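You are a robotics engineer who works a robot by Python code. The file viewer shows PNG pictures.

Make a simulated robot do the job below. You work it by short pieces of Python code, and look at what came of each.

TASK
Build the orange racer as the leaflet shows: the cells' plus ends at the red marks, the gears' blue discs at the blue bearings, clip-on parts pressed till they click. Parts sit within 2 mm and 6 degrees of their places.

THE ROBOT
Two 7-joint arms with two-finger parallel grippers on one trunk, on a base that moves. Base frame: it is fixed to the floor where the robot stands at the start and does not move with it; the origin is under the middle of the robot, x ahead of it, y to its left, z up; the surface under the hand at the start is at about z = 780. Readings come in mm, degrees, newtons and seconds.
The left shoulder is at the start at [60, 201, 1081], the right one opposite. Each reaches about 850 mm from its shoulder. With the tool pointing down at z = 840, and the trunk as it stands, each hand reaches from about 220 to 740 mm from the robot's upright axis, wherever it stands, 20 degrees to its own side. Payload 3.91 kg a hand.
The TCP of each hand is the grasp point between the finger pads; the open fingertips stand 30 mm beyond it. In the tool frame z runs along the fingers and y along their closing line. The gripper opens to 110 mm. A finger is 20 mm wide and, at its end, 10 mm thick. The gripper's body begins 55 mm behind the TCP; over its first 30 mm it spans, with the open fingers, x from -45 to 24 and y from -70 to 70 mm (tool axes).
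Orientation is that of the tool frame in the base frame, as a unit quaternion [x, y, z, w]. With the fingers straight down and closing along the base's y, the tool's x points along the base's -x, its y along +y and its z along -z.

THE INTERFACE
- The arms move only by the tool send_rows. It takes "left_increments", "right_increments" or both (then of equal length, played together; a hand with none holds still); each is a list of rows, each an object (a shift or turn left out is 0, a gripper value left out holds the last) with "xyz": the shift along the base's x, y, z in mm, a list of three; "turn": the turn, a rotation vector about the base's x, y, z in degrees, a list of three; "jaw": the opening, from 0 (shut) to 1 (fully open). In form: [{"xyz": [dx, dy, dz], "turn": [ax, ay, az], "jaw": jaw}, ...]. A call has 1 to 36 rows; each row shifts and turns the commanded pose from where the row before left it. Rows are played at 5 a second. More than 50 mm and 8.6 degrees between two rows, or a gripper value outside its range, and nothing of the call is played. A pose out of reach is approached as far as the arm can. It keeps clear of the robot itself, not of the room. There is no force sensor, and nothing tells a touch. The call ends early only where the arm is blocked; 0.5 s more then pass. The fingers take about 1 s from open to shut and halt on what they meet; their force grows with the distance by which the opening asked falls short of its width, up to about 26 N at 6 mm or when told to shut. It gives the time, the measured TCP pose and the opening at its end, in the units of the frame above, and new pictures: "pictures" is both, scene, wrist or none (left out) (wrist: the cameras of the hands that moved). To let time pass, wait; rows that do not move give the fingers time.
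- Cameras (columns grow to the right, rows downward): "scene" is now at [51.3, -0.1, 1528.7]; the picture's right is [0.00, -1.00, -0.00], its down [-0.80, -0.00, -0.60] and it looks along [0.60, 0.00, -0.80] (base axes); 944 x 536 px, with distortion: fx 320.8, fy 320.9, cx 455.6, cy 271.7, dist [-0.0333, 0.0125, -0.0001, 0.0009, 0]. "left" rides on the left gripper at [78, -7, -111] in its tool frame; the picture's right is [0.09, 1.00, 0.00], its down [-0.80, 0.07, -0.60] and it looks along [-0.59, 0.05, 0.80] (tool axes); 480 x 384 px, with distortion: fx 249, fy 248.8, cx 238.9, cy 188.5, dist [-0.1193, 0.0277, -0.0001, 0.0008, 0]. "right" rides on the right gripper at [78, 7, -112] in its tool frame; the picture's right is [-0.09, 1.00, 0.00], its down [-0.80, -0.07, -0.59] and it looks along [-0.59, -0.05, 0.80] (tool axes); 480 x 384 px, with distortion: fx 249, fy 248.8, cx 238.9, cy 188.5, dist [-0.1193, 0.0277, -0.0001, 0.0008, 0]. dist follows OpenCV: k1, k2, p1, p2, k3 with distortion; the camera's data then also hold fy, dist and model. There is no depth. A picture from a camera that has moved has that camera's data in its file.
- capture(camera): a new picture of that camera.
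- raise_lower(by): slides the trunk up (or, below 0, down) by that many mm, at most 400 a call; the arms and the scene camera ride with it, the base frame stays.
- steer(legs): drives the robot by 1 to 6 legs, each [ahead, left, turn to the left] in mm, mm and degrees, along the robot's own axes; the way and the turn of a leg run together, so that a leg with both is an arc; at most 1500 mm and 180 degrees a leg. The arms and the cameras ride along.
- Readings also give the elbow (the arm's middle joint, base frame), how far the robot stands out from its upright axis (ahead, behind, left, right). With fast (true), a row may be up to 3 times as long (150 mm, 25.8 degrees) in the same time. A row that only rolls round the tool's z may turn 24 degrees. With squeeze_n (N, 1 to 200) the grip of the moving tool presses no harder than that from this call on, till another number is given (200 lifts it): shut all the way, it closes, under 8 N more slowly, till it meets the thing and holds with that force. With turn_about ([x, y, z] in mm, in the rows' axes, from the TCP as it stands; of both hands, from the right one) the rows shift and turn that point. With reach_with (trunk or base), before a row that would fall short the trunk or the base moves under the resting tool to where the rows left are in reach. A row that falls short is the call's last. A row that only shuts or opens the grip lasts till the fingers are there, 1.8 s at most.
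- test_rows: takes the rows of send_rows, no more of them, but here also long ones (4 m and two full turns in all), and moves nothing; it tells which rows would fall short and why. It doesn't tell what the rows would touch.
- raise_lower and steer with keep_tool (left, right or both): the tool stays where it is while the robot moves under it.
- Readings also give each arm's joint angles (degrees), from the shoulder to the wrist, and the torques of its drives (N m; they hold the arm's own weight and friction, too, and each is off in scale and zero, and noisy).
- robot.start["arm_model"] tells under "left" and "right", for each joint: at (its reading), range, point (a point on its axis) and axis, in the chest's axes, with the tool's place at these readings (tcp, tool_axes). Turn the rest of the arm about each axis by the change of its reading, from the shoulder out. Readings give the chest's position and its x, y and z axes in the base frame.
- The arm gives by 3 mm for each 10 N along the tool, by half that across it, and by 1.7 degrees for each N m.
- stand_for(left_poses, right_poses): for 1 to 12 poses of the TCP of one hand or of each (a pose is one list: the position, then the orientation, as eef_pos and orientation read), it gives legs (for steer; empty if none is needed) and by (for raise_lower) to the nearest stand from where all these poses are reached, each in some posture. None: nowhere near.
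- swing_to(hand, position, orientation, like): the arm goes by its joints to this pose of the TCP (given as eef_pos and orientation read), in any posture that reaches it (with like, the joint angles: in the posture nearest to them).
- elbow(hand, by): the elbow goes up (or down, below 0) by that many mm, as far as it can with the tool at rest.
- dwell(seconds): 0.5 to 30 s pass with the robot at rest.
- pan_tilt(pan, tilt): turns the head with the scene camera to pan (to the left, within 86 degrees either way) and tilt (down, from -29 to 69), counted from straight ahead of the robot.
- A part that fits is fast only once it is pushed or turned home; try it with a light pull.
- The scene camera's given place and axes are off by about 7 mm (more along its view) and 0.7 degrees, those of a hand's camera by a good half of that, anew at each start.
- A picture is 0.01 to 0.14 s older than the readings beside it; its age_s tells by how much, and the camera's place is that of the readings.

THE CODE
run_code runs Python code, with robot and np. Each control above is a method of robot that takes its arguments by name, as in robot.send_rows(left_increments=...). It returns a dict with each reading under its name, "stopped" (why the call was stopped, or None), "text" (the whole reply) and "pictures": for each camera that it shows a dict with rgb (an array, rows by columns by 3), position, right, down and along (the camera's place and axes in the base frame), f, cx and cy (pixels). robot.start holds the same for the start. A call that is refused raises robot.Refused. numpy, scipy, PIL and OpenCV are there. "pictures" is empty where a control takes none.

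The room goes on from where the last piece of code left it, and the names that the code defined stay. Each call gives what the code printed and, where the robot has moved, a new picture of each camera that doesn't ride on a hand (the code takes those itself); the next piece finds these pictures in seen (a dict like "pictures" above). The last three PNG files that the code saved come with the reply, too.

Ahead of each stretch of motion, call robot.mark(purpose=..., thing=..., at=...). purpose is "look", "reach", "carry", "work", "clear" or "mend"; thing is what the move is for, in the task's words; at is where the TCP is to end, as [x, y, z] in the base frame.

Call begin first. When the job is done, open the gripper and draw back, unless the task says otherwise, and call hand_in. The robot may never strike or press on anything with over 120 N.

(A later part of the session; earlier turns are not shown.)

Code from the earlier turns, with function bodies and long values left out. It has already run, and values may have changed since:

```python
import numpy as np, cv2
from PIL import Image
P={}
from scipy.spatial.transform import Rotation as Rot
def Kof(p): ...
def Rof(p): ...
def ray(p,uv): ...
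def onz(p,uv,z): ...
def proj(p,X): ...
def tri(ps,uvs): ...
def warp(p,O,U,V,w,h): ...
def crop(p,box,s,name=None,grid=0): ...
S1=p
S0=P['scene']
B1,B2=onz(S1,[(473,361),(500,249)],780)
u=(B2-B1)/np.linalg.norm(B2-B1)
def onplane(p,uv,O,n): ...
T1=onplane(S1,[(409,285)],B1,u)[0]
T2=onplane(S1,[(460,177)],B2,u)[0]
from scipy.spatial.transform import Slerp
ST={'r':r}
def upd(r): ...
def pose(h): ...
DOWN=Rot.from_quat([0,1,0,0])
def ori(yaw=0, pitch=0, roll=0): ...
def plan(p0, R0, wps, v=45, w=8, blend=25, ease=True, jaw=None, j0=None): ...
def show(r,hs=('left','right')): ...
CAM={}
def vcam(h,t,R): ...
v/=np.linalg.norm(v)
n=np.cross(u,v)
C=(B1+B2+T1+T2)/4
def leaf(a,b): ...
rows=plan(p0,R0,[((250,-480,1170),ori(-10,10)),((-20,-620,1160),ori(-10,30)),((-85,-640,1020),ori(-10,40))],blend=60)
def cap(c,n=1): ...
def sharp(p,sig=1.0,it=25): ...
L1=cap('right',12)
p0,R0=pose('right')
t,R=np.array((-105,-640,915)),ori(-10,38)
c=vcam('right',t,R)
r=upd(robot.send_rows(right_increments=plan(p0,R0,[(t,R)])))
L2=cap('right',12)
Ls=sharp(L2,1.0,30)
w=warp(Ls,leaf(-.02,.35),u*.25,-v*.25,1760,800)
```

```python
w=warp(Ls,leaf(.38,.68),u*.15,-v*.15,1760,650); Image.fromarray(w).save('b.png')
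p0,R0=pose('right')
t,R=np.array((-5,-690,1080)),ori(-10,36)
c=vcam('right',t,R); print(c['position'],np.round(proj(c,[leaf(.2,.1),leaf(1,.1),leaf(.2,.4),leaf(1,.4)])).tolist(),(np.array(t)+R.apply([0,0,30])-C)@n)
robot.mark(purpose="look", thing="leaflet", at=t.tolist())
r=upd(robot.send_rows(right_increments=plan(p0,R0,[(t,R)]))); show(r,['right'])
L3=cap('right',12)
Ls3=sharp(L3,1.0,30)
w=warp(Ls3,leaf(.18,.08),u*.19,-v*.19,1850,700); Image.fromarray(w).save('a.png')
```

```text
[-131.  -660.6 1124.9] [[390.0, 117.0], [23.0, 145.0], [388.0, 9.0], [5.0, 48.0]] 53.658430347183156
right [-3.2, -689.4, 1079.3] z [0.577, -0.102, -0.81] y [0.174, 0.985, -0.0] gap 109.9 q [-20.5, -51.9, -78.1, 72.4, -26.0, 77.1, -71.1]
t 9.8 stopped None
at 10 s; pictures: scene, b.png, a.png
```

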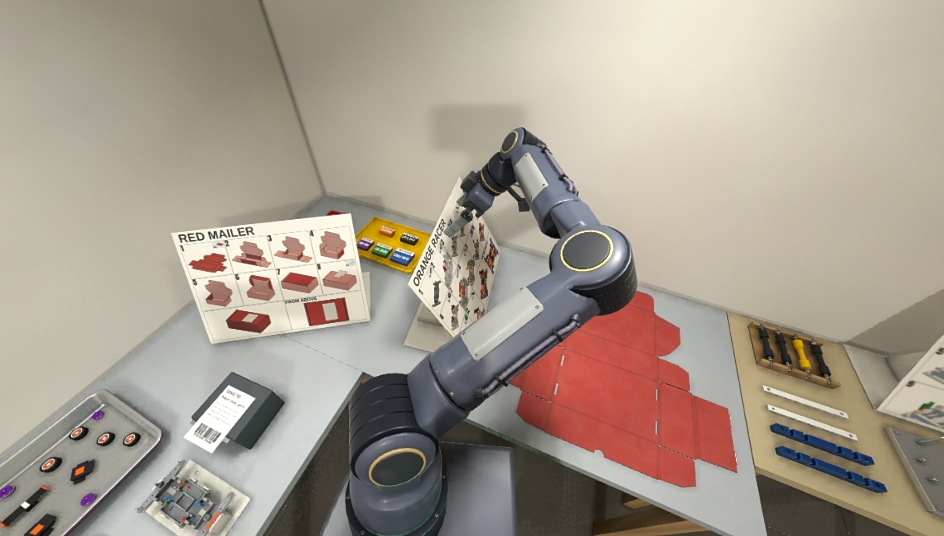

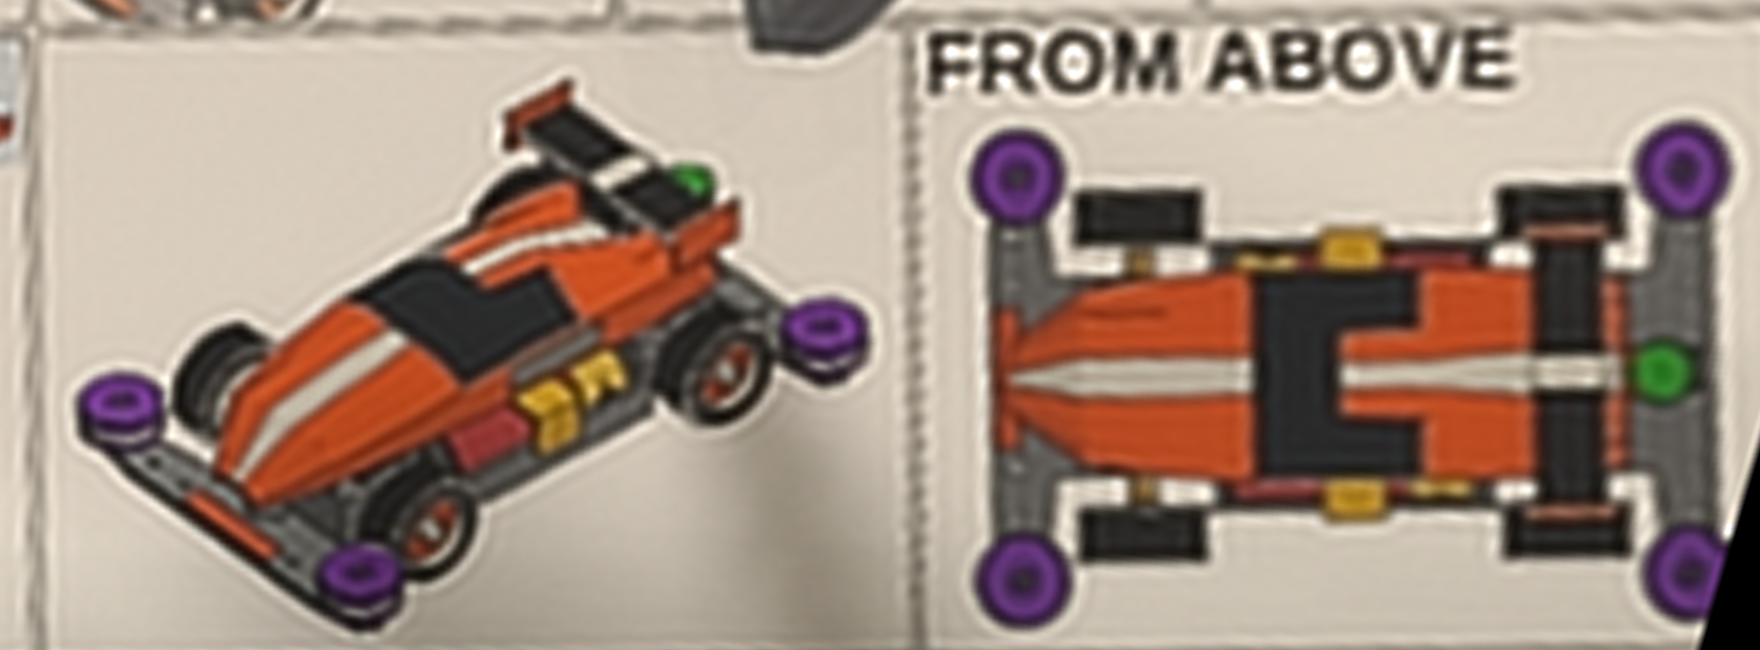

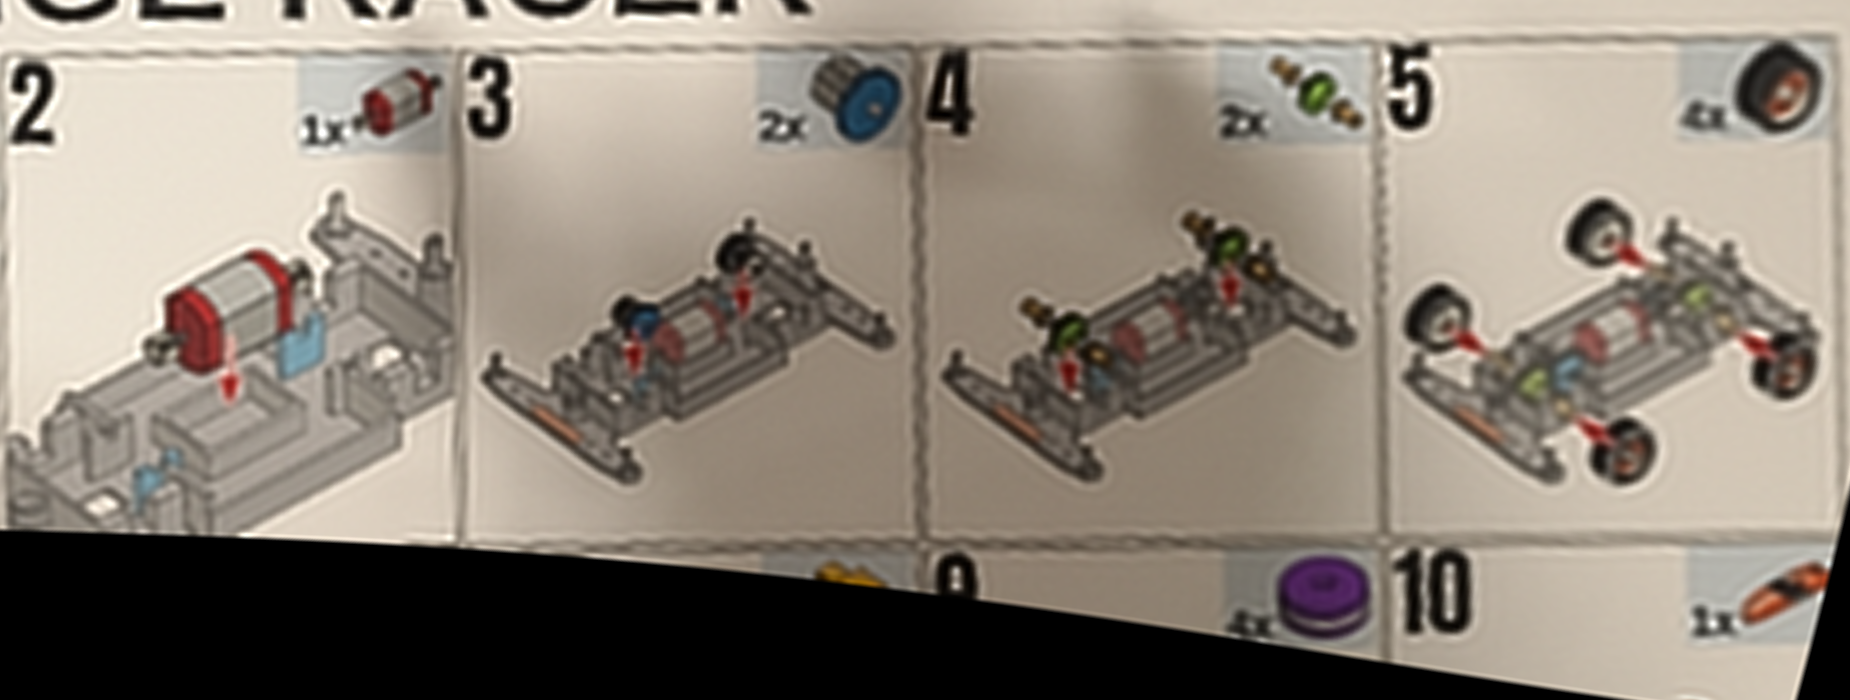

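```python
crop(P['left'],(40,0,280,170),7,'l.png')
crop(sharp(P['right'],1.0,8),(130,30,440,230),6,'r.png')
crop(S1,(120,360,300,536),6,'a.png')
```

```text
at 10 s; pictures: l.png, r.png, a.png
```

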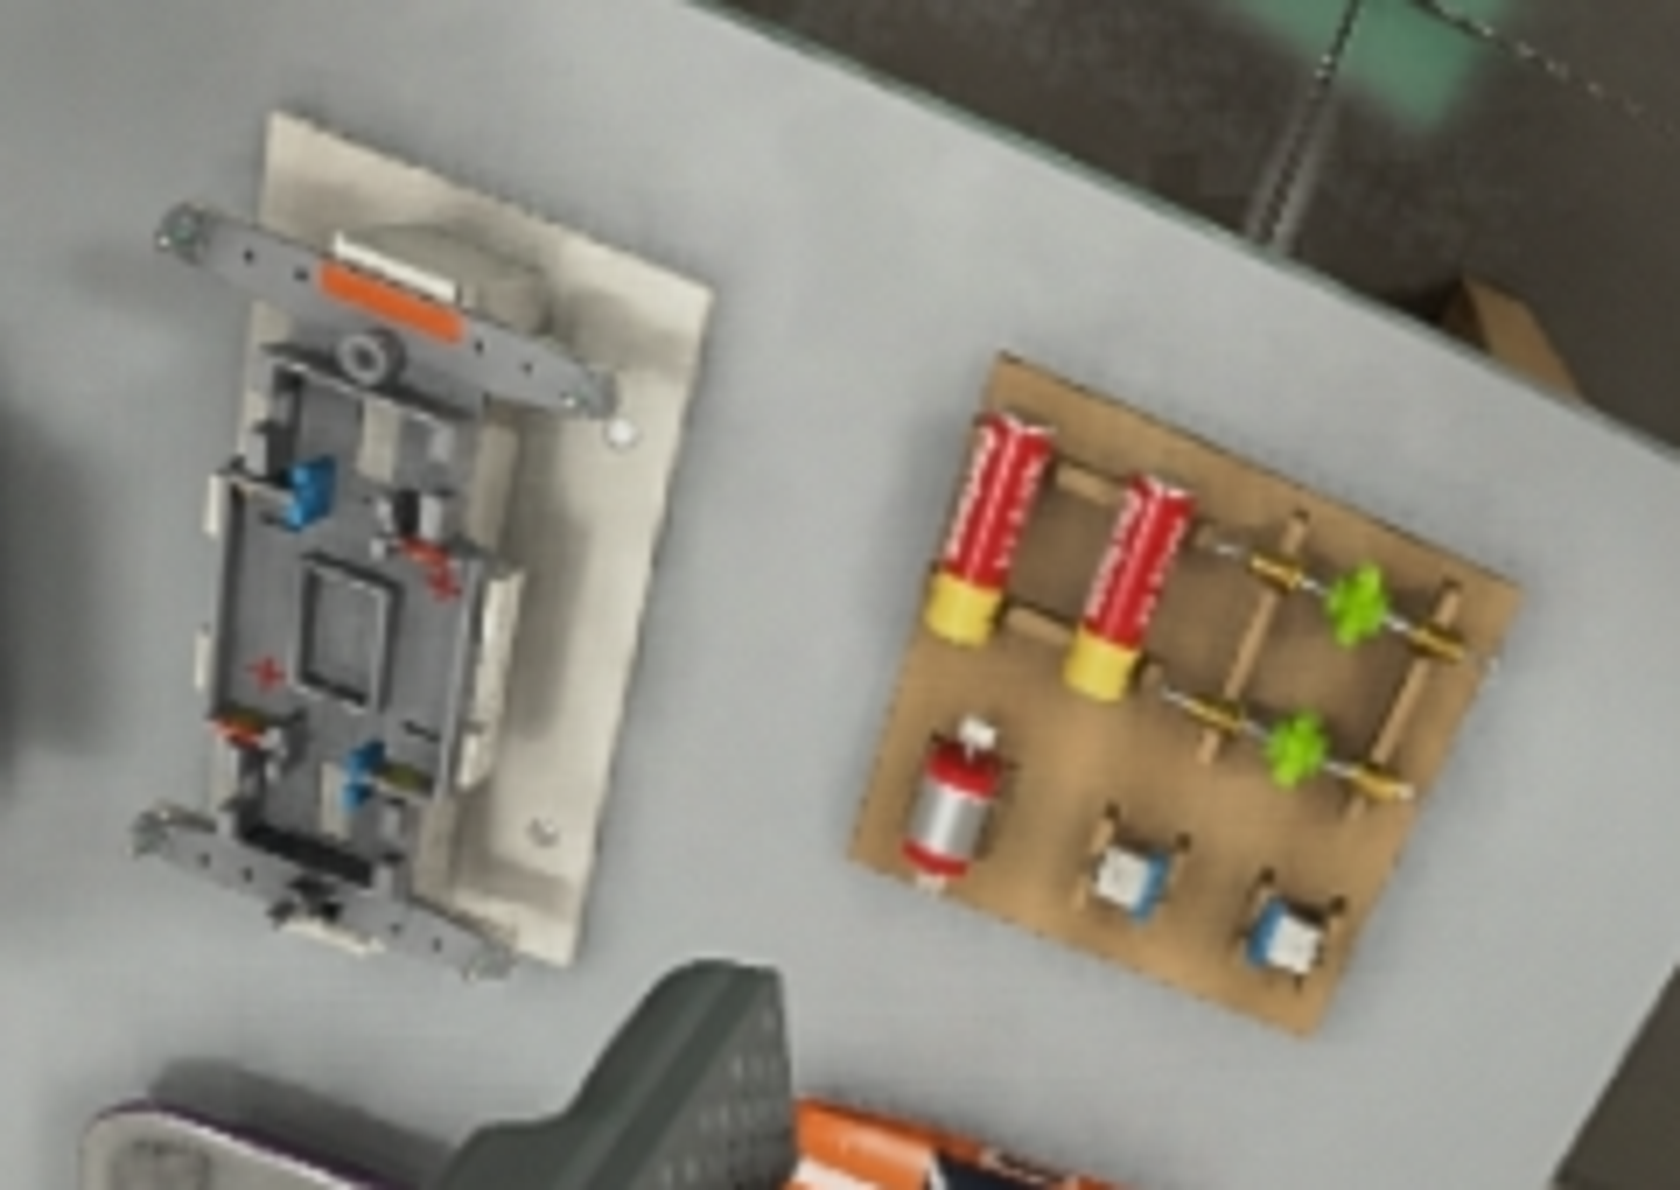

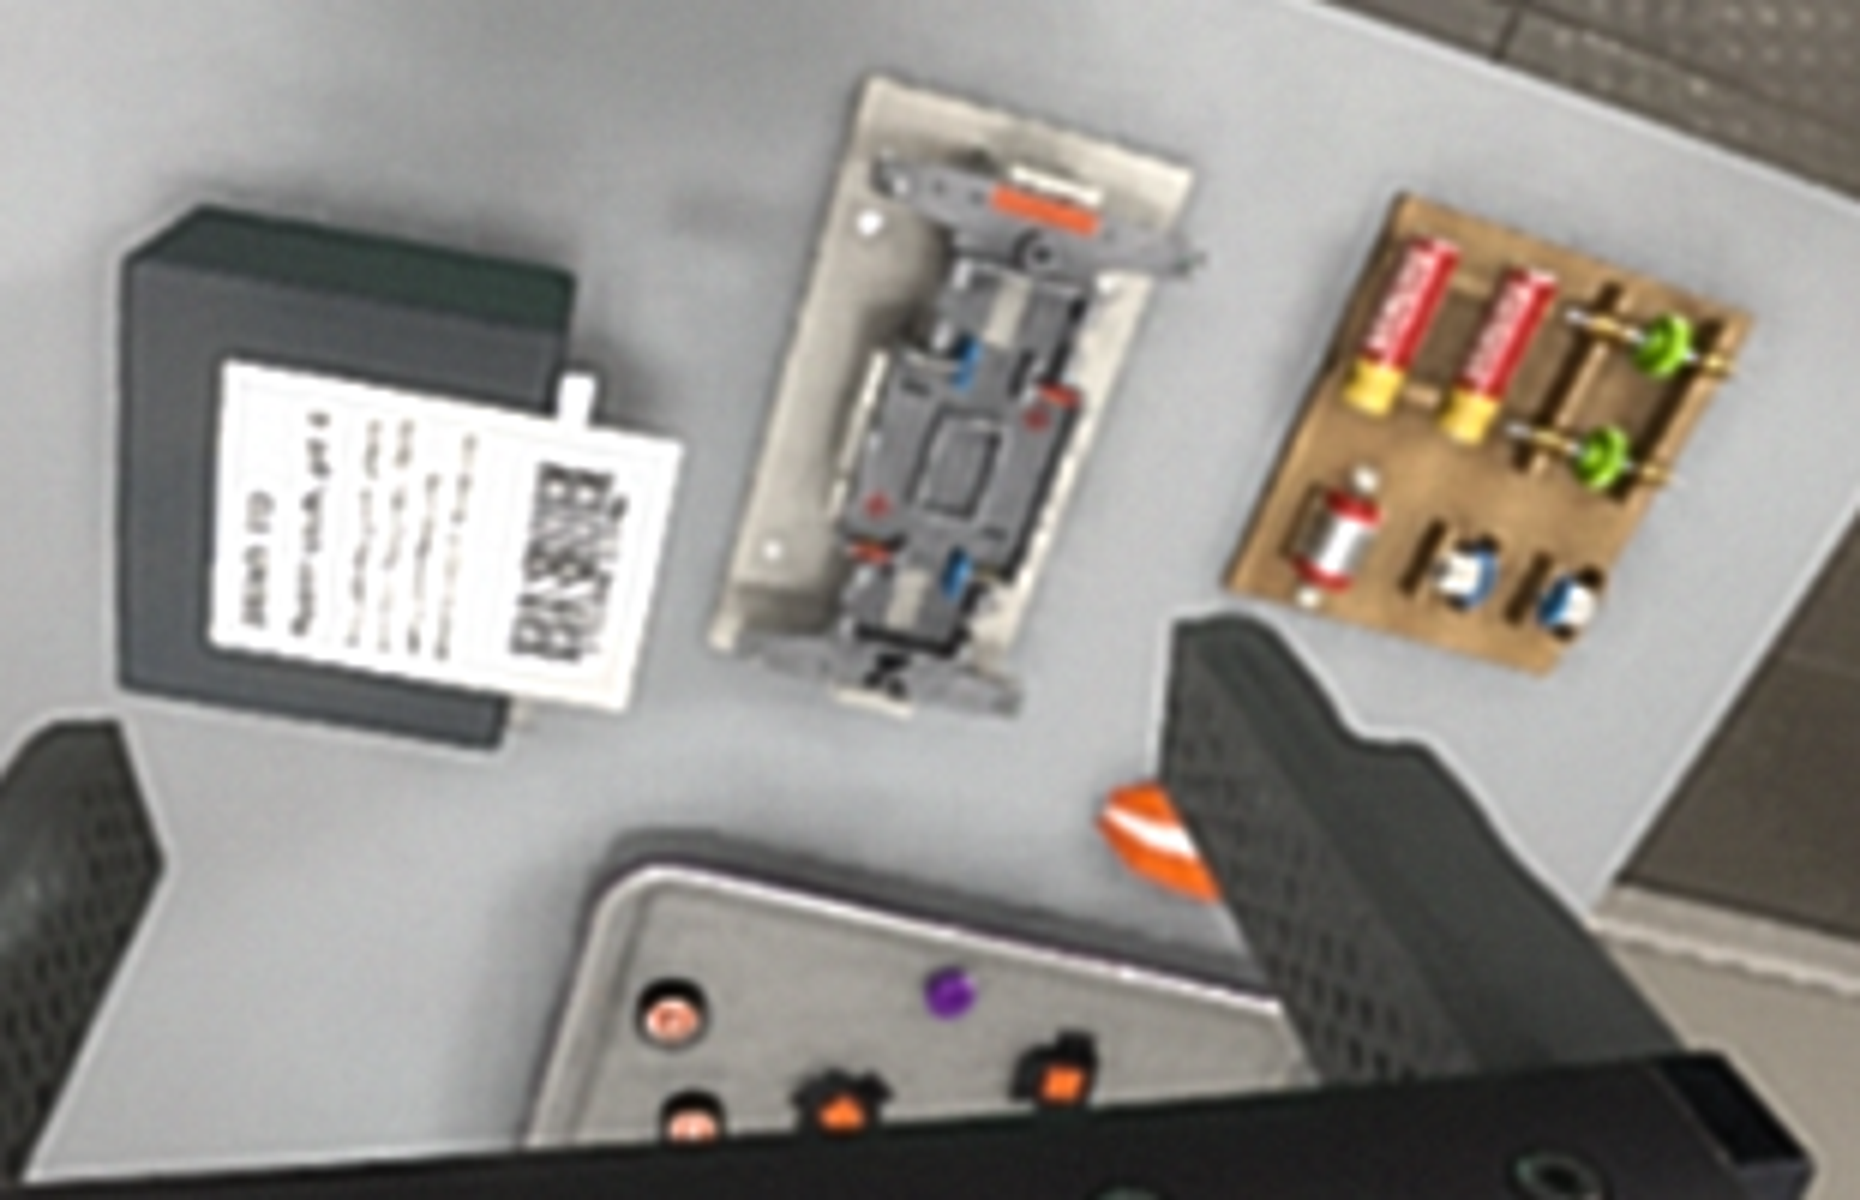

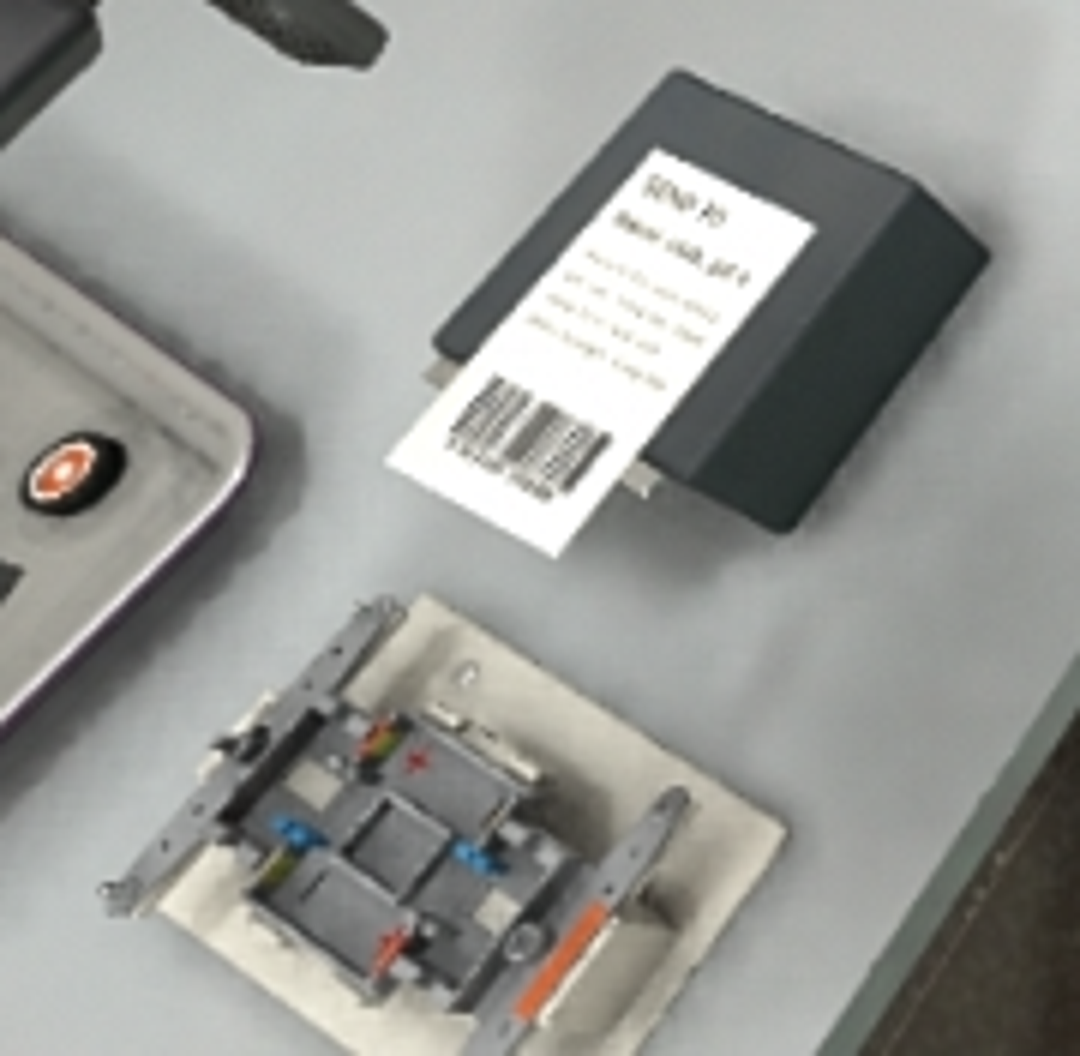

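```python
def px(box,s,xy): return (box[0]+(xy[0]+.5)/s-.5, box[1]+(xy[1]+.5)/s-.5)
Lp=lambda *xy: px((40,0),7,xy); Rp=lambda *xy: px((130,30),6,xy); Sp=lambda *xy: px((120,360),6,xy); S0p=lambda *xy: px((350,170),5,xy)
pts={'plate nearR':(Lp(273,112),Rp(870,75)),'plate nearL':(Lp(715,290),Rp(1195,170)),
'plusL':(Lp(442,580),Rp(1037,418)),'plusR':(Lp(266,673),Rp(877,504)),
'orange':(Lp(391,302),Rp(1045,210)),'boss':(Lp(367,357),Rp(1040,252)),
'board nearR':(Lp(1003,352),Rp(1402,193)),'board nearL':(Lp(1523,590),Rp(1754,315)),'board farR':(Lp(848,853),Rp(1226,585)),'board farL':(Lp(1310,1037),Rp(1548,673)),
'motor':(Lp(952,815),Rp(1338,540)),'g1':(Lp(1128,880),Rp(1465,573)),'g2':(Lp(1287,938),Rp(1570,602)),'ax1':(Lp(1358,605),Rp(1665,345)),'ax2':(Lp(1297,748),Rp(1602,458)),
'c1y':(Lp(965,607),Rp(1375,390)),'c2y':(Lp(1103,665),Rp(1470,415))}
for k,(a,b) in pts.items(): print(k,*tri([P['left'],P['right']],[a,b]))
pts={'top nearR':(Rp(125,262),Sp(912,178),S0p(1172,808)),'top farR':(Rp(120,688),Sp(680,68),S0p(1190,615)),'top farL':(Rp(500,748),Sp(435,345),S0p(980,562)),'bot nearR':(Rp(200,205),Sp(990,255),S0p(1130,872)),'bot nearL':(Rp(575,272),Sp(787,533),S0p(920,817)),
'lab nearL':(Rp(683,443),Sp(555,556),S0p(888,700)),'lab farL':(Rp(627,710),Sp(385,462),S0p(910,576)),'lab nearR':(Rp(225,362),Sp(816,225),S0p(1124,758)),'lab farR':(Rp(210,643),Sp(655,150),S0p(1137,628))}
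for k,a in pts.items(): print(k,*tri([P['right'],S1,S0],a))
```

```text
plate nearR [ 366.3 -132.   778.9] [array([0. , 0.3]), array([ 0. , -0.3])]
plate nearL [397.2 -40.7 776.9] [array([ 0. , -0.1]), array([-0. ,  0.1])]
plusL [452.1 -92.3 818.5] [array([-0. ,  0.1]), array([ 0. , -0.1])]
plusR [ 473.3 -136.8  819.5] [array([ 0., -0.]), array([-0.,  0.])]
orange [397.6 -92.5 818.9] [array([0. , 0.1]), array([ 0. , -0.1])]
boss [406.6 -95.2 826.9] [array([-0. , -0.1]), array([-0. ,  0.1])]
board nearR [406.6  21.5 774.8] [array([ 0. , -0.2]), array([-0. ,  0.2])]
board nearL [447.3 141.  774.2] [array([ 0.2, -1.1]), array([-0.2,  1. ])]
board farR [523.3 -19.3 780.9] [array([ 0. , -0.4]), array([-0. ,  0.4])]
board farL [564.2  99.1 780.5] [array([ 0.1, -1.1]), array([-0.,  1.])]
motor [506.1  10.3 792.8] [array([ 0.1, -0.9]), array([-0. ,  0.8])]
g1 [518.5  52.8 795.2] [array([ 0.1, -0.9]), array([-0. ,  0.8])]
g2 [531.3  91.9 793.5] [array([ 0.1, -0.8]), array([-0. ,  0.8])]
ax1 [450.4 103.1 790.8] [array([ 0.1, -0.9]), array([-0.1,  0.8])]
ax2 [484.2  91.5 791.5] [array([ 0.1, -0.9]), array([-0.1,  0.8])]
c1y [458.6  14.9 791.3] [array([ 0. , -0.1]), array([-0. ,  0.1])]
c2y [468.8  46.1 790.9] [array([ 0.1, -0.7]), array([-0.1,  0.6])]
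top nearR [ 383.4 -310.1  864.4] [array([4.1, 1.4]), array([0.4, 6.1]), array([ 7.6, -1.5])]
top farR [ 497.8 -348.9  851.3] [array([3. , 1.3]), array([0.7, 5.3]), array([ 6.3, -1.5])]
top farL [ 535.4 -247.9  841.6] [array([1.8, 2.8]), array([1.2, 6.2]), array([ 5.2, -1. ])]
bot nearR [ 382.3 -309.7  795.9] [array([3.6, 1.3]), array([0.6, 5. ]), array([ 6.5, -1.3])]
bot nearL [ 413.1 -210.8  792.7] [array([3.4, 2.4]), array([1.2, 5.9]), array([ 6.2, -1.1])]
lab nearL [ 444.1 -185.8  857.6] [array([2.7, 2.8]), array([1.5, 7. ]), array([ 6. , -1.5])]
lab farL [ 523.9 -209.   846.6] [array([1.8, 2.9]), array([1.4, 7. ]), array([ 5.4, -1.3])]
lab nearR [ 409.4 -292.3  864. ] [array([3.9, 1.6]), array([0.8, 5.7]), array([ 6.9, -1.5])]
lab farR [ 483.8 -315.7  859.8] [array([3.6, 1.6]), array([0.9, 5.1]), array([ 6.2, -1.4])]
at 10 s; pictures: none, as the robot has not moved
```

```python
tp={'r1':(548,235),'r2':(676,232),'r3':(683,416),'clip':(521,296),'knob':(578,298),'wing':(654,294),'cov1':(610,360),'cov2':(746,352),'w1':(748,273),'w2':(837,277),'w3':(838,350),'w4':(852,418),'body':(497,480),'motor':(487,645),'tnl':(412,358),'tnr':(900,500),'tfl':(535,138)}
for k,a in tp.items():
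    X=onz(S0,[S0p(*a)],790)[0]; print(k,X,np.hypot(*X[:2]).round())
for k,a in {'r3':(950,992),'w4':(672,1015),'w3':(692,1125),'cov1':(1063,1083),'cov2':(843,1113)}.items(): print(k,onz(P['right'],[Rp(*a)],790))
for h in ['left','right']:
  p0,R0=pose(h)
  for tgt in [(780,40,815),(760,-70,815),(720,-190,815),(463,-115,850)]:
    for yaw in (-19,71,-109,161):
        d=np.array(tgt)-p0
        rows=[{'xyz':[float(d[0]),float(d[1]),0],'turn':(ori(yaw)*R0.inv()).as_rotvec(degrees=True).tolist()},{'xyz':[0,0,float(d[2])]}]
        print(h,tgt,yaw,robot.test_rows(**{h+'_increments':rows})['text'][:230])
```

```text
r1 [830.9  -9.2 790. ] 831.0
r2 [834.1 -93.9 790. ] 839.0
r3 [675.  -89.9 790. ] 681.0
clip [774.9   8.3 790. ] 775.0
knob [773.3 -28.1 790. ] 774.0
wing [777.  -76.8 790. ] 781.0
cov1 [720.1 -47.2 790. ] 722.0
cov2 [ 727.1 -131.8  790. ] 739.0
w1 [ 796.2 -138.5  790. ] 808.0
w2 [ 792.8 -195.8  790. ] 817.0
w3 [ 729.1 -189.3  790. ] 753.0
w4 [ 673.8 -191.5  790. ] 701.0
body [625.9  21.3 790. ] 626.0
motor [512.8  24.9 790. ] 513.0
tnl [721.4  75.4 790. ] 725.0
tnr [ 612.  -212.1  790. ] 648.0
tfl [928.   -0.4 790. ] 928.0
r3 [[ 674.2 -106.6  790. ]]
w4 [[ 675.8 -211.2  790. ]]
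w3 [[ 732.8 -207.8  790. ]]
cov1 [[724.2 -60.4 790. ]]
cov2 [[ 731.9 -147.5  790. ]]
left (780, 40, 815) -19 left hand would fall short: row 1, 2 (row 1: joint 4 at its end (1 is at the shoulder); short by 116.0 mm and 6.0 degrees; no clear posture reaches the last pose from here; it does with the base 200.0 mm ahead and 0.0 to the left;
left (780, 40, 815) 71 left hand would fall short: row 1, 2 (row 1: joint 4 at its end (1 is at the shoulder); short by 117.0 mm and 23.0 degrees; no clear posture reaches the last pose from here; it does with the base 200.0 mm ahead and 0.0 to the left
left (780, 40, 815) -109 left hand would fall short: row 1, 2 (row 1: joint 4 at its end (1 is at the shoulder); short by 121.0 mm and 37.0 degrees; no clear posture reaches the last pose from here; it does with the base 200.0 mm ahead and 0.0 to the left
left (780, 40, 815) 161 left hand would fall short: row 1, 2 (row 1: joint 4 at its end (1 is at the shoulder); short by 120.0 mm and 54.0 degrees; no clear posture reaches the last pose from here; it does with the base 200.0 mm ahead and 0.0 to the left
left (760, -70, 815) -19 left hand would fall short: row 1, 2 (row 1: joint 4 at its end (1 is at the shoulder); short by 130.0 mm and 7.0 degrees; no clear posture reaches the last pose from here; it does with the base 200.0 mm ahead and 0.0 to the left;
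left (760, -70, 815) 71 left hand would fall short: row 1, 2 (row 1: joint 4 at its end (1 is at the shoulder); short by 130.0 mm and 25.0 degrees; no clear posture reaches the last pose from here; it does with the base 200.0 mm ahead and 0.0 to the left
left (760, -70, 815) -109 left hand would fall short: row 1, 2 (row 1: joint 4 at its end (1 is at the shoulder); short by 135.0 mm and 40.0 degrees; no clear posture reaches the last pose from here; it does with the base 200.0 mm ahead and 0.0 to the left
left (760, -70, 815) 161 left hand would fall short: row 1, 2 (row 1: joint 4 at its end (1 is at the shoulder); short by 134.0 mm and 57.0 degrees; no clear posture reaches the last pose from here; it does with the base 200.0 mm ahead and 0.0 to the left
left (720, -190, 815) -19 left hand would fall short: row 1, 2 (row 1: joint 4 at its end (1 is at the shoulder); short by 151.0 mm and 7.0 degrees; no clear posture reaches the last pose from here; it does with the base 200.0 mm ahead and 0.0 to the left;
left (720, -190, 815) 71 left hand would fall short: row 1, 2 (row 1: joint 4 at its end (1 is at the shoulder); short by 152.0 mm and 26.0 degrees; no clear posture reaches the last pose from here; it does with the base 141.0 mm ahead and -141.0 to the l
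left (720, -190, 815) -109 left hand would fall short: row 1, 2 (row 1: joint 4 at its end (1 is at the shoulder); short by 157.0 mm and 41.0 degrees; no clear posture reaches the last pose from here; it does with the base 141.0 mm ahead and -141.0 to the l
left (720, -190, 815) 161 left hand would fall short: row 1, 2 (row 1: joint 4 at its end (1 is at the shoulder); short by 156.0 mm and 60.0 degrees; no clear posture reaches the last pose from here; it does with the base 141.0 mm ahead and -141.0 to the l
left (463, -115, 850) -19 every row is in reach
left (463, -115, 850) 71 every row is in reach
left (463, -115, 850) -109 every row is in reach
left (463, -115, 850) 161 every row is in reach
right (780, 40, 815) -19 right hand would fall short: row 1, 2 (row 1: joint 4 at its end (1 is at the shoulder); short by 141.0 mm and 5.0 degrees; no clear posture reaches the last pose from here; it does with the base 200.0 mm ahead and 0.0 to the left
right (780, 40, 815) 71 right hand would fall short: row 1, 2 (row 1: joint 4 at its end (1 is at the shoulder); short by 138.0 mm and 11.0 degrees; no clear posture reaches the last pose from here; it does with the base 200.0 mm ahead and 0.0 to the lef
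right (780, 40, 815) -109 right hand would fall short: row 1, 2 (row 1: joint 4 at its end (1 is at the shoulder); short by 151.0 mm and 14.0 degrees; no clear posture reaches the last pose from here; it does with the base 200.0 mm ahead and 0.0 to the lef
right (780, 40, 815) 161 right hand would fall short: row 1, 2 (row 1: joint 4 at its end (1 is at the shoulder); short by 140.0 mm and 23.0 degrees; no clear posture reaches the last pose from here; it does with the base 200.0 mm ahead and 0.0 to the lef
right (760, -70, 815) -19 right hand would fall short: row 1, 2 (row 1: joint 4 at its end (1 is at the shoulder); short by 98.0 mm and 4.0 degrees; no clear posture reaches the last pose from here; it does with the base 200.0 mm ahead and 0.0 to the left;
right (760, -70, 815) 71 right hand would fall short: row 1, 2 (row 1: joint 4 at its end (1 is at the shoulder); short by 95.0 mm and 8.0 degrees; no clear posture reaches the last pose from here; it does with the base 200.0 mm ahead and 0.0 to the left;
right (760, -70, 815) -109 right hand would fall short: row 1, 2 (row 1: joint 4 at its end (1 is at the shoulder); short by 104.0 mm and 11.0 degrees; no clear posture reaches the last pose from here; it does with the base 200.0 mm ahead and 0.0 to the lef
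right (760, -70, 815) 161 right hand would fall short: row 1, 2 (row 1: joint 4 at its end (1 is at the shoulder); short by 98.0 mm and 18.0 degrees; no clear posture reaches the last pose from here; it does with the base 200.0 mm ahead and 0.0 to the left
right (720, -190, 815) -19 right hand would fall short: row 1, 2 (row 1: joint 4 at its end (1 is at the shoulder); short by 47.0 mm and 2.0 degrees; no clear posture reaches the last pose from here; it does with the base 100.0 mm ahead and 0.0 to the left;
right (720, -190, 815) 71 right hand would fall short: row 1, 2 (row 1: joint 4 at its end (1 is at the shoulder); short by 46.0 mm and 5.0 degrees; no clear posture reaches the last pose from here; it does with the base 100.0 mm ahead and 0.0 to the left;
right (720, -190, 815) -109 right hand would fall short: row 1, 2 (row 1: joint 4 at its end (1 is at the shoulder); short by 48.0 mm and 6.0 degrees; no clear posture reaches the last pose from here; it does with the base 100.0 mm ahead and 0.0 to the left;
right (720, -190, 815) 161 right hand would fall short: row 1, 2 (row 1: joint 4 at its end (1 is at the shoulder); short by 45.0 mm and 9.0 degrees; no clear posture reaches the last pose from here; it does with the base 100.0 mm ahead and 0.0 to the left;
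right (463, -115, 850) -19 every row is in reach
right (463, -115, 850) 71 every row is in reach
right (463, -115, 850) -109 every row is in reach
right (463, -115, 850) 161 every row is in reach
at 10 s; pictures: scene
```

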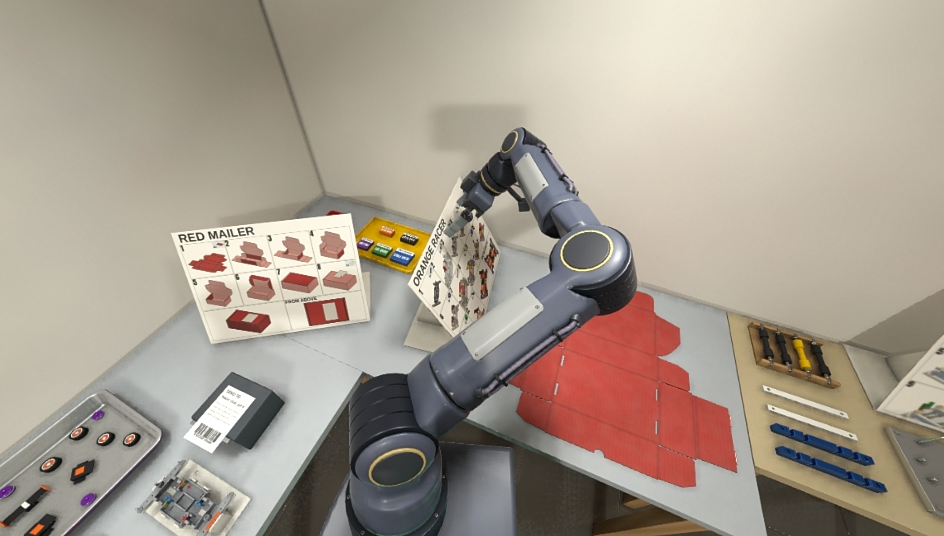

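```python
S2=cap('scene',4)
print(ST['r']['stands out'])
p0,R0=pose('right')
t=np.array((330,-330,1080))
rows=plan(p0,R0,[((10,-650,1170),ori(-10,25)),((250,-450,1170),ori(10,5)),(t,ori(25,0))],blend=60)
print(robot.test_rows(right_increments=rows)['text'])
robot.mark(purpose="clear", thing="leaflet", at=t.tolist())
r=upd(robot.send_rows(right_increments=rows)); show(r); print(r['stands out'])
robot.mark(purpose="look", thing="room for the base at the table", at=t.tolist())
r=upd(robot.pan_tilt(pan=-19,tilt=66))
S3=cap('scene',4)
crop(S3,(150,150,800,536),3,'a.png')
crop(S2,(280,350,600,536),4,'b.png')
R3=cap('right',4);crop(R3,(0,0,480,384),2,'r.png')
```

```text
[482.0, 287.0, 331.0, 758.0]
every row is in reach
left [430.9, 110.6, 1082.8] z [-0.004, -0.0, -1.0] y [-0.002, 1.0, 0.0] gap 110.0 q [-22.0, 22.3, 1.2, 96.3, -20.0, 70.7, 31.3]
right [329.4, -330.1, 1080.4] z [0.001, -0.004, -1.0] y [-0.424, 0.906, -0.004] gap 109.9 q [-4.5, -4.0, -14.0, 112.9, -22.5, 68.8, -26.7]
t 13.7 stopped None
[483.0, 287.0, 332.0, 397.0]
at 15 s; pictures: scene, a.png, b.png, r.png
```

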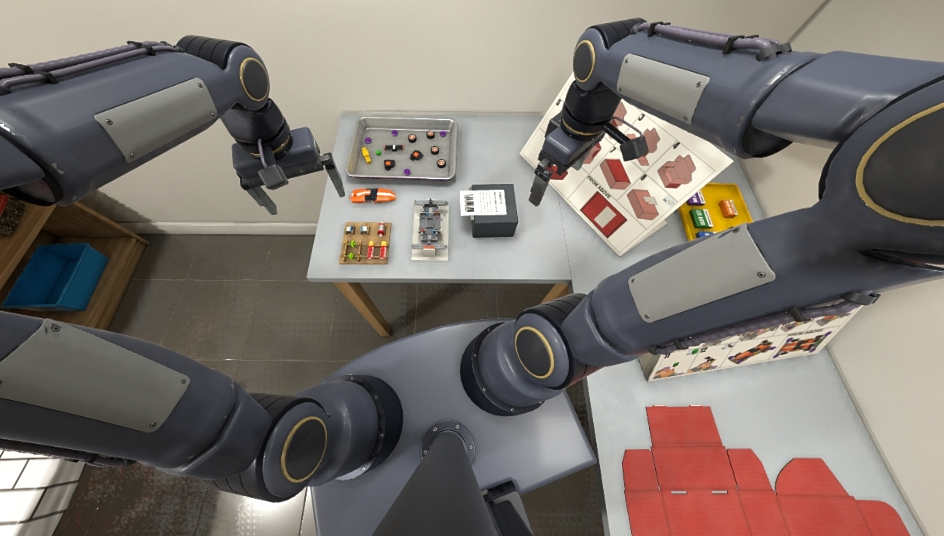

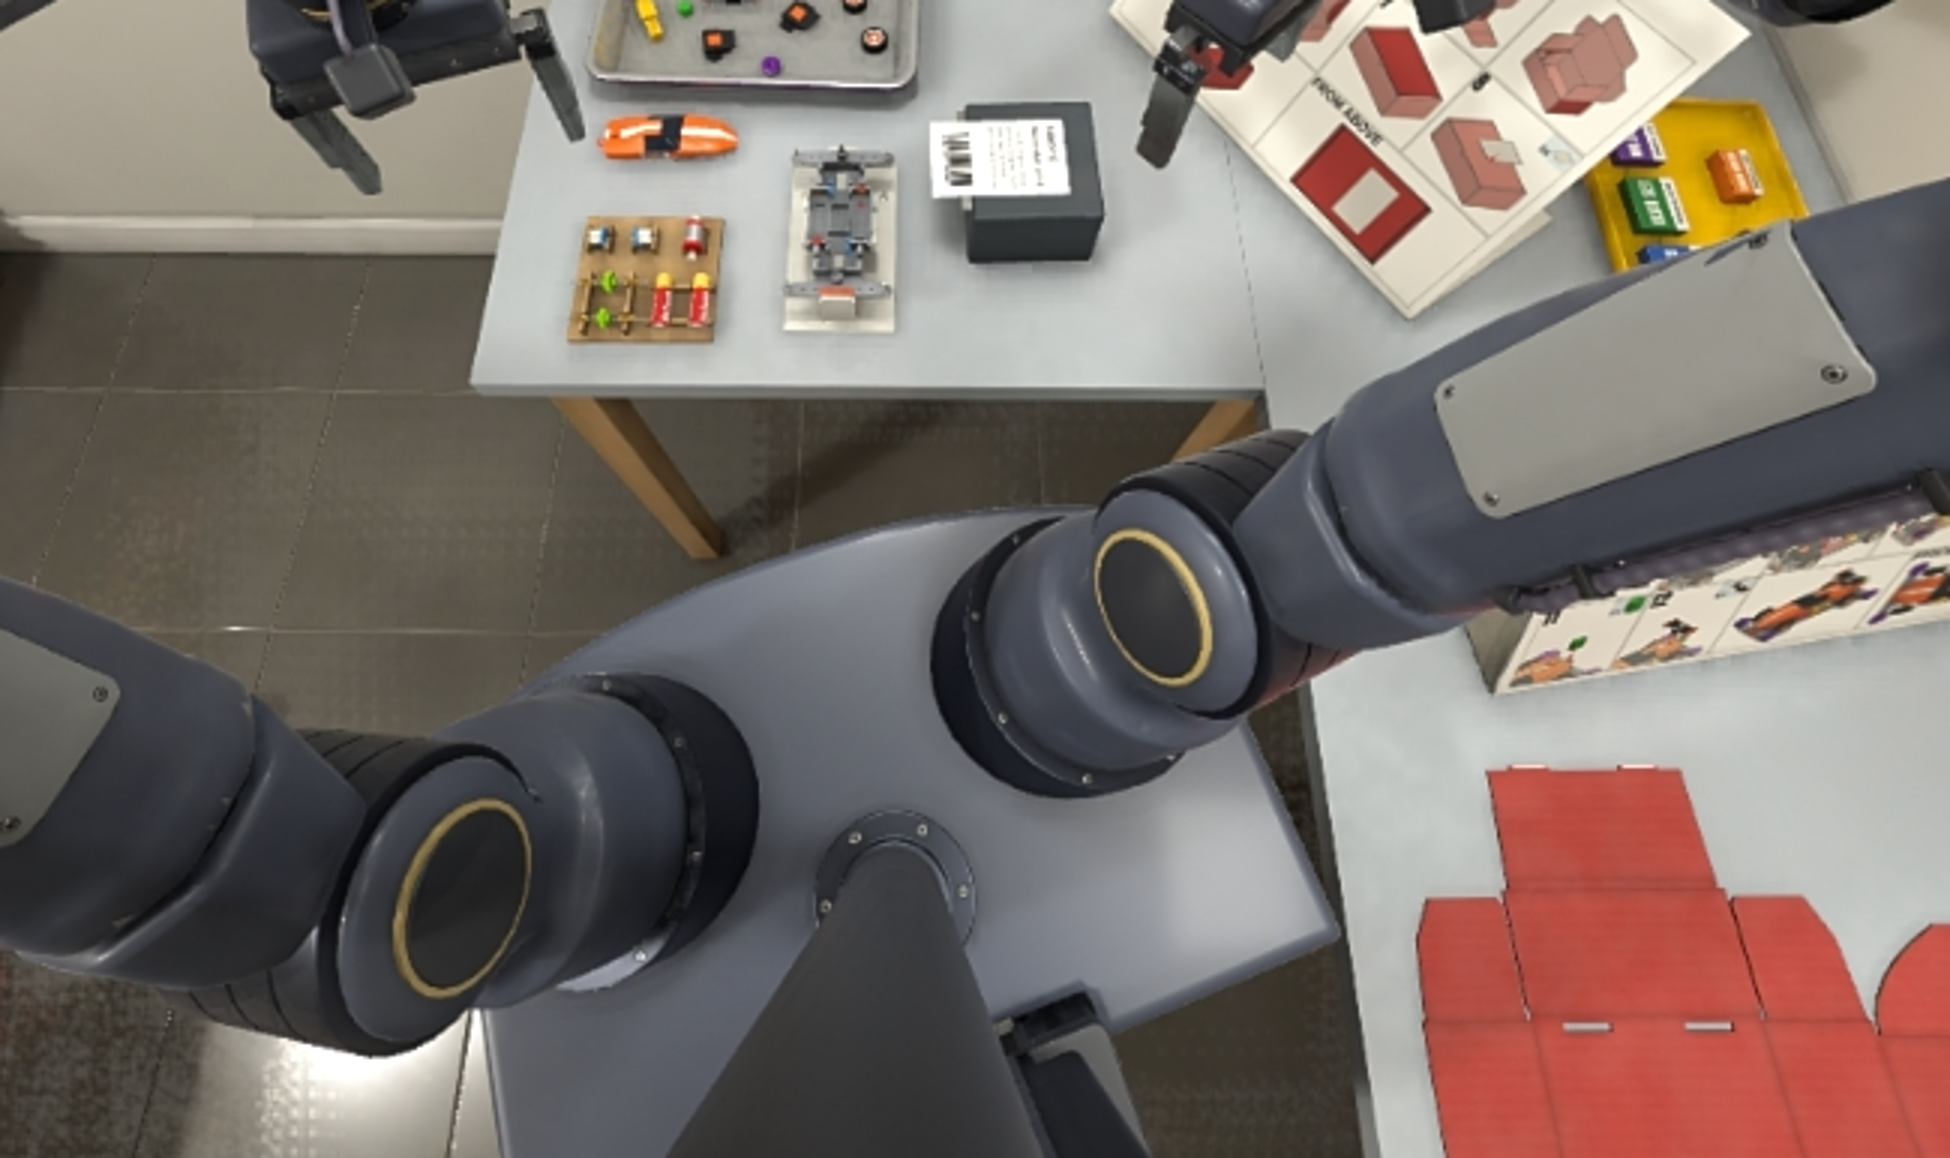

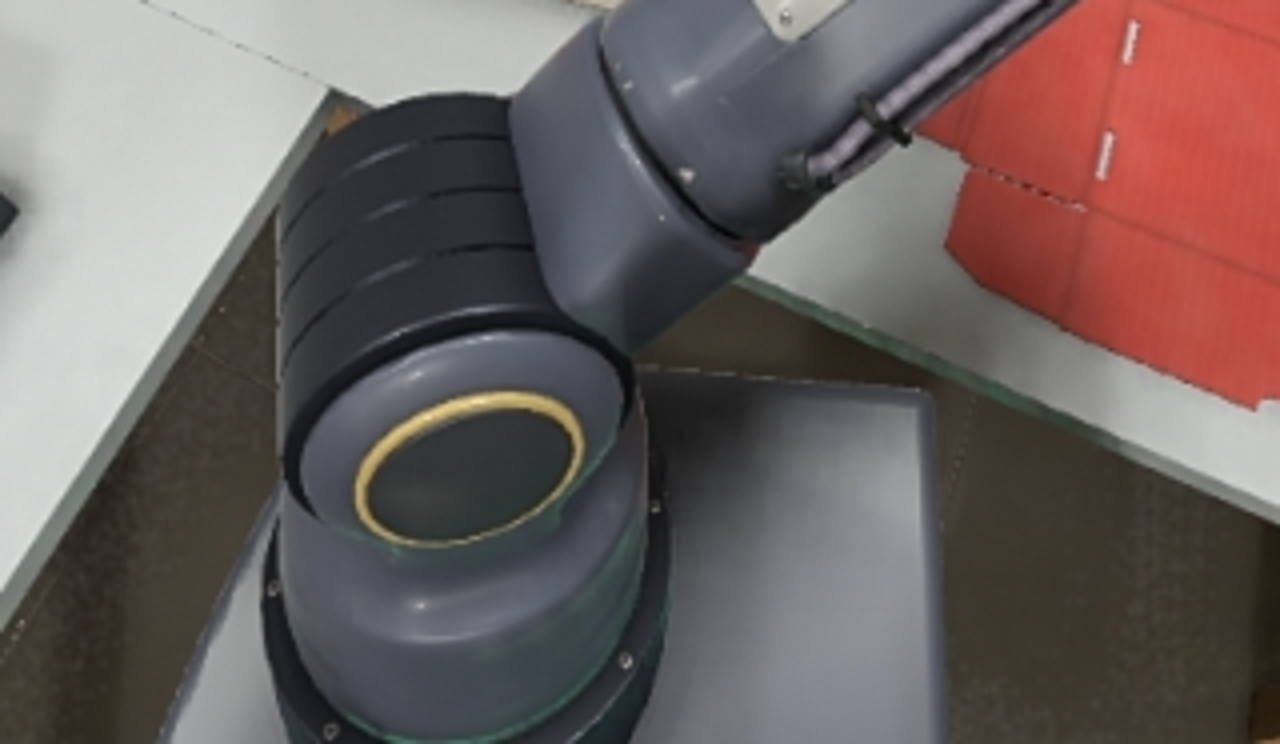

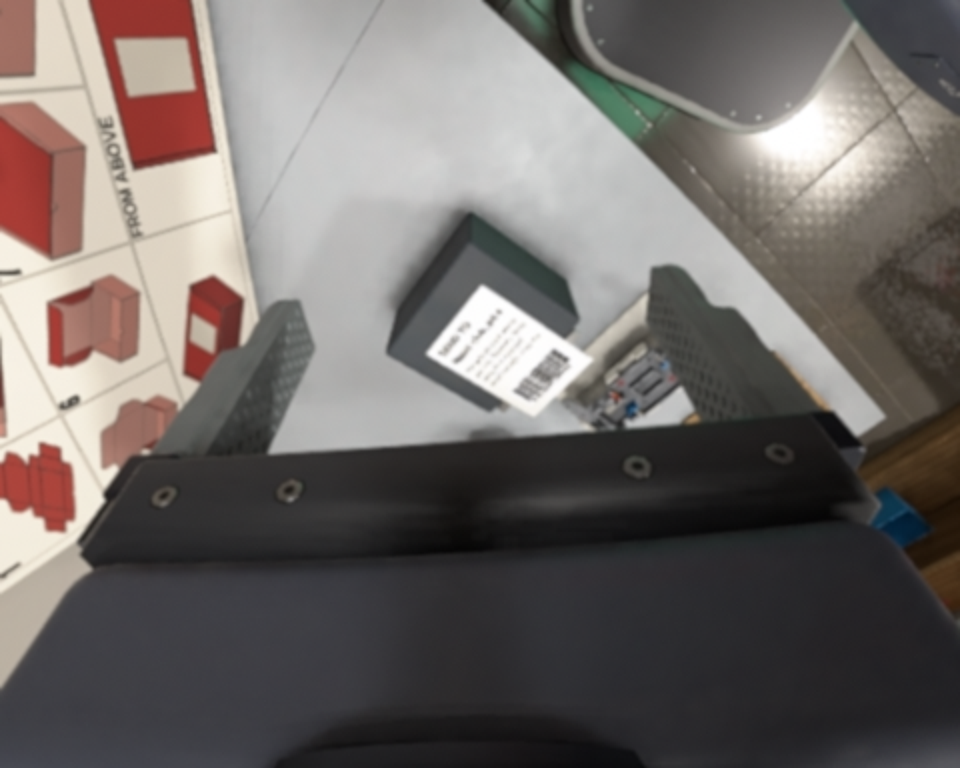

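```python
A3=lambda *xy: px((150,150),3,xy)
yaw=np.radians(-19.3); Rt=np.array([[np.cos(yaw),np.sin(yaw)],[-np.sin(yaw),np.cos(yaw)]])
def tf(X): return np.array(X)[...,:2]@Rt.T
print('edge',tf(onz(S3,[A3(472,381),A3(1265,388),A3(1350,960)],780)))
print('left leg foot',tf(onz(S3,[A3(720,557),A3(690,560),A3(722,530)],0)))
print('leg tops',tf(onz(S3,[A3(555,398),A3(628,398),A3(1215,402),A3(1260,402)],660)))
print('chest corner',tri([S2,S3],[(513,448),A3(1338,935)]))
for z in (880,920): print('chest',z,onz(S3,[A3(1338,935),A3(1050,505),A3(880,530),A3(720,575),A3(520,690),A3(478,1010)],z).tolist())
for z in (100,200,300): print('base',z,onz(R3,[(281,5),(288,25),(330,50),(365,65),(385,63),(400,50),(428,15)],z).round().tolist())
print(robot.stand_for(left_poses=[[834,-107,812]+ori(-19).as_quat().tolist(),[831,-22,812]+ori(-19).as_quat().tolist(),[420,90,812]+ori(-19).as_quat().tolist()]))
```

```text
edge [[ 345.6  363. ]
 [ 341.8 -295.6]
 [ -67.9 -295.7]]
left leg foot [[373.9 305.1]
 [368.8 352.4]
 [417.5 305.6]]
leg tops [[ 378.9  339.9]
 [ 379.2  269.3]
 [ 377.2 -292.3]
 [ 377.3 -335.5]]
chest corner (array([-135.7, -256.7,  800.9]), [array([2.9, 4. ]), array([ 2. , -4.4])])
chest 880 [[-122.01987968137821, -224.05734591925406, 880.0], [169.4236119029915, -163.60821251380915, 880.0], [190.6891282708752, -49.59481574965346, 880.0], [196.31306825904284, 59.413954287454786, 880.0], [166.73207584268036, 197.61867297684063, 880.0], [2.57655651439066, 250.79751364007183, 880.0]]
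chest 920 [[-112.33161666010862, -211.2304508247707, 920.0], [160.68357953479727, -154.6035832053166, 920.0], [180.6044537042691, -47.79938003990617, 920.0], [185.8727857260651, 54.31664450007224, 920.0], [158.16223228639328, 183.7825254601261, 920.0], [4.386448609592012, 233.5988090153439, 920.0]]
base 100 [[174.0, -225.0, 100.0], [225.0, -172.0, 100.0], [244.0, 24.0, 100.0], [237.0, 191.0, 100.0], [196.0, 266.0, 100.0], [129.0, 294.0, 100.0], [-18.0, 317.0, 100.0]]
base 200 [[181.0, -237.0, 200.0], [228.0, -189.0, 200.0], [245.0, -11.0, 200.0], [239.0, 141.0, 200.0], [202.0, 209.0, 200.0], [141.0, 235.0, 200.0], [8.0, 256.0, 200.0]]
base 300 [[189.0, -249.0, 300.0], [231.0, -206.0, 300.0], [246.0, -46.0, 300.0], [241.0, 91.0, 300.0], [207.0, 152.0, 300.0], [152.0, 175.0, 300.0], [33.0, 194.0, 300.0]]
{'stopped': None, 'text': 'legs: [[150.0, -75.0, 0.0], [0.0, 0.0, -60.0]]\nby: -300.0', 'legs': [[150.0, -75.0, 0.0], [0.0, 0.0, -60.0]], 'by': -300.0, 'pictures': {}}
at 15 s; pictures: scene
```

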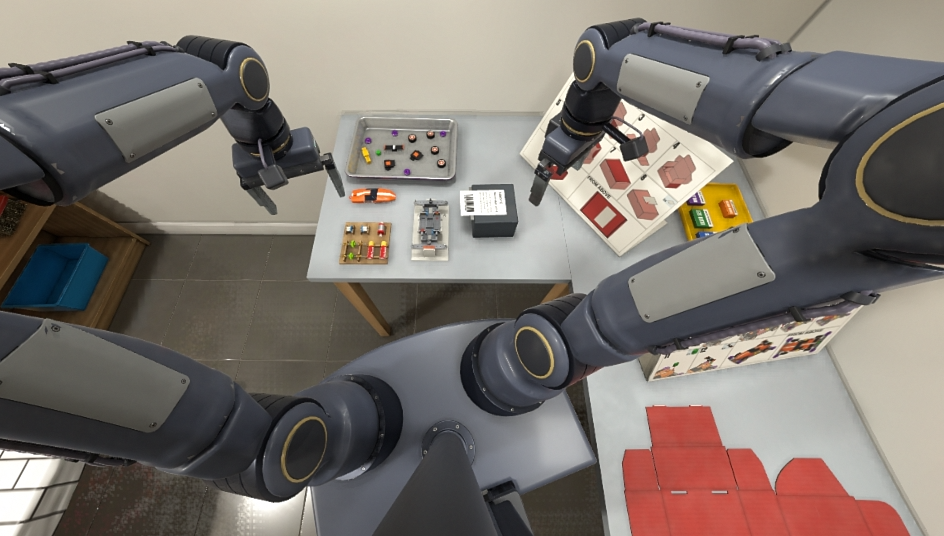

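```python
def tst(h,tgt,R,via=None):
    p0,R0=pose(h); d=np.array(tgt,float)-p0
    rows=[{'xyz':[float(d[0]),float(d[1]),float(d[2]+100)],'turn':(R*R0.inv()).as_rotvec(degrees=True).tolist()},{'xyz':[0,0,-100.]}]
    t=robot.test_rows(**{h+'_increments':rows})['text']
    return 'ok' if 'every row' in t else t[28:260]
for bF,bL in [(130,10)]:
  for name,F,L,z,ors in [('axle',391,246,815,[(0,0,0),(90,0,0),(-90,0,0)]),('gear',471,262,815,[(90,0,0),(-90,0,0)]),('cell',412,165,815,[(0,0,0),(90,0,0),(-90,0,0)]),('chassis front',410,44,850,[(0,0,0),(90,0,0),(-90,0,0),(-179,0,0),(179,0,0)]),('r2',822,175,812,[(0,0,0),(0,10,0)]),('r1',791,254,812,[(0,0,0)]),('wing',762,175,815,[(0,0,0),(90,0,0),(-90,0,0)]),('clip',730,255,815,[(0,0,0),(90,0,0),(-90,0,0)]),('w2',800,62,805,[(0,45,0)]),('wheelL',435,90,850,[(-90,40,0),(90,-40,0)])]:
    for o in ors: print(name,o,tst('left',(F-bF,L-bL,z),ori(*o)))
```

```text
axle (0, 0, 0) ok
axle (90, 0, 0) ok
axle (-90, 0, 0) ok
gear (90, 0, 0) ok
gear (-90, 0, 0) ok
cell (0, 0, 0) ok
cell (90, 0, 0) ok
cell (-90, 0, 0) ok
chassis front (0, 0, 0) ok
chassis front (90, 0, 0) ok
chassis front (-90, 0, 0) ok
chassis front (-179, 0, 0) ok
chassis front (179, 0, 0) row 1 (row 1: the arm would meet the robot's body; short by 8.0 mm and 6.0 degrees; another posture of the arm reaches the last pose; with reach_with the robot looks for a place from which the rows are in reach)
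r2 (0, 0, 0) ok
r2 (0, 10, 0) ok
r1 (0, 0, 0) ok
wing (0, 0, 0) ok
wing (90, 0, 0) ok
wing (-90, 0, 0) ok
clip (0, 0, 0) ok
clip (90, 0, 0) ok
clip (-90, 0, 0) ok
w2 (0, 45, 0) ok
wheelL (-90, 40, 0) ok
wheelL (90, -40, 0) ok
at 15 s; pictures: scene
```

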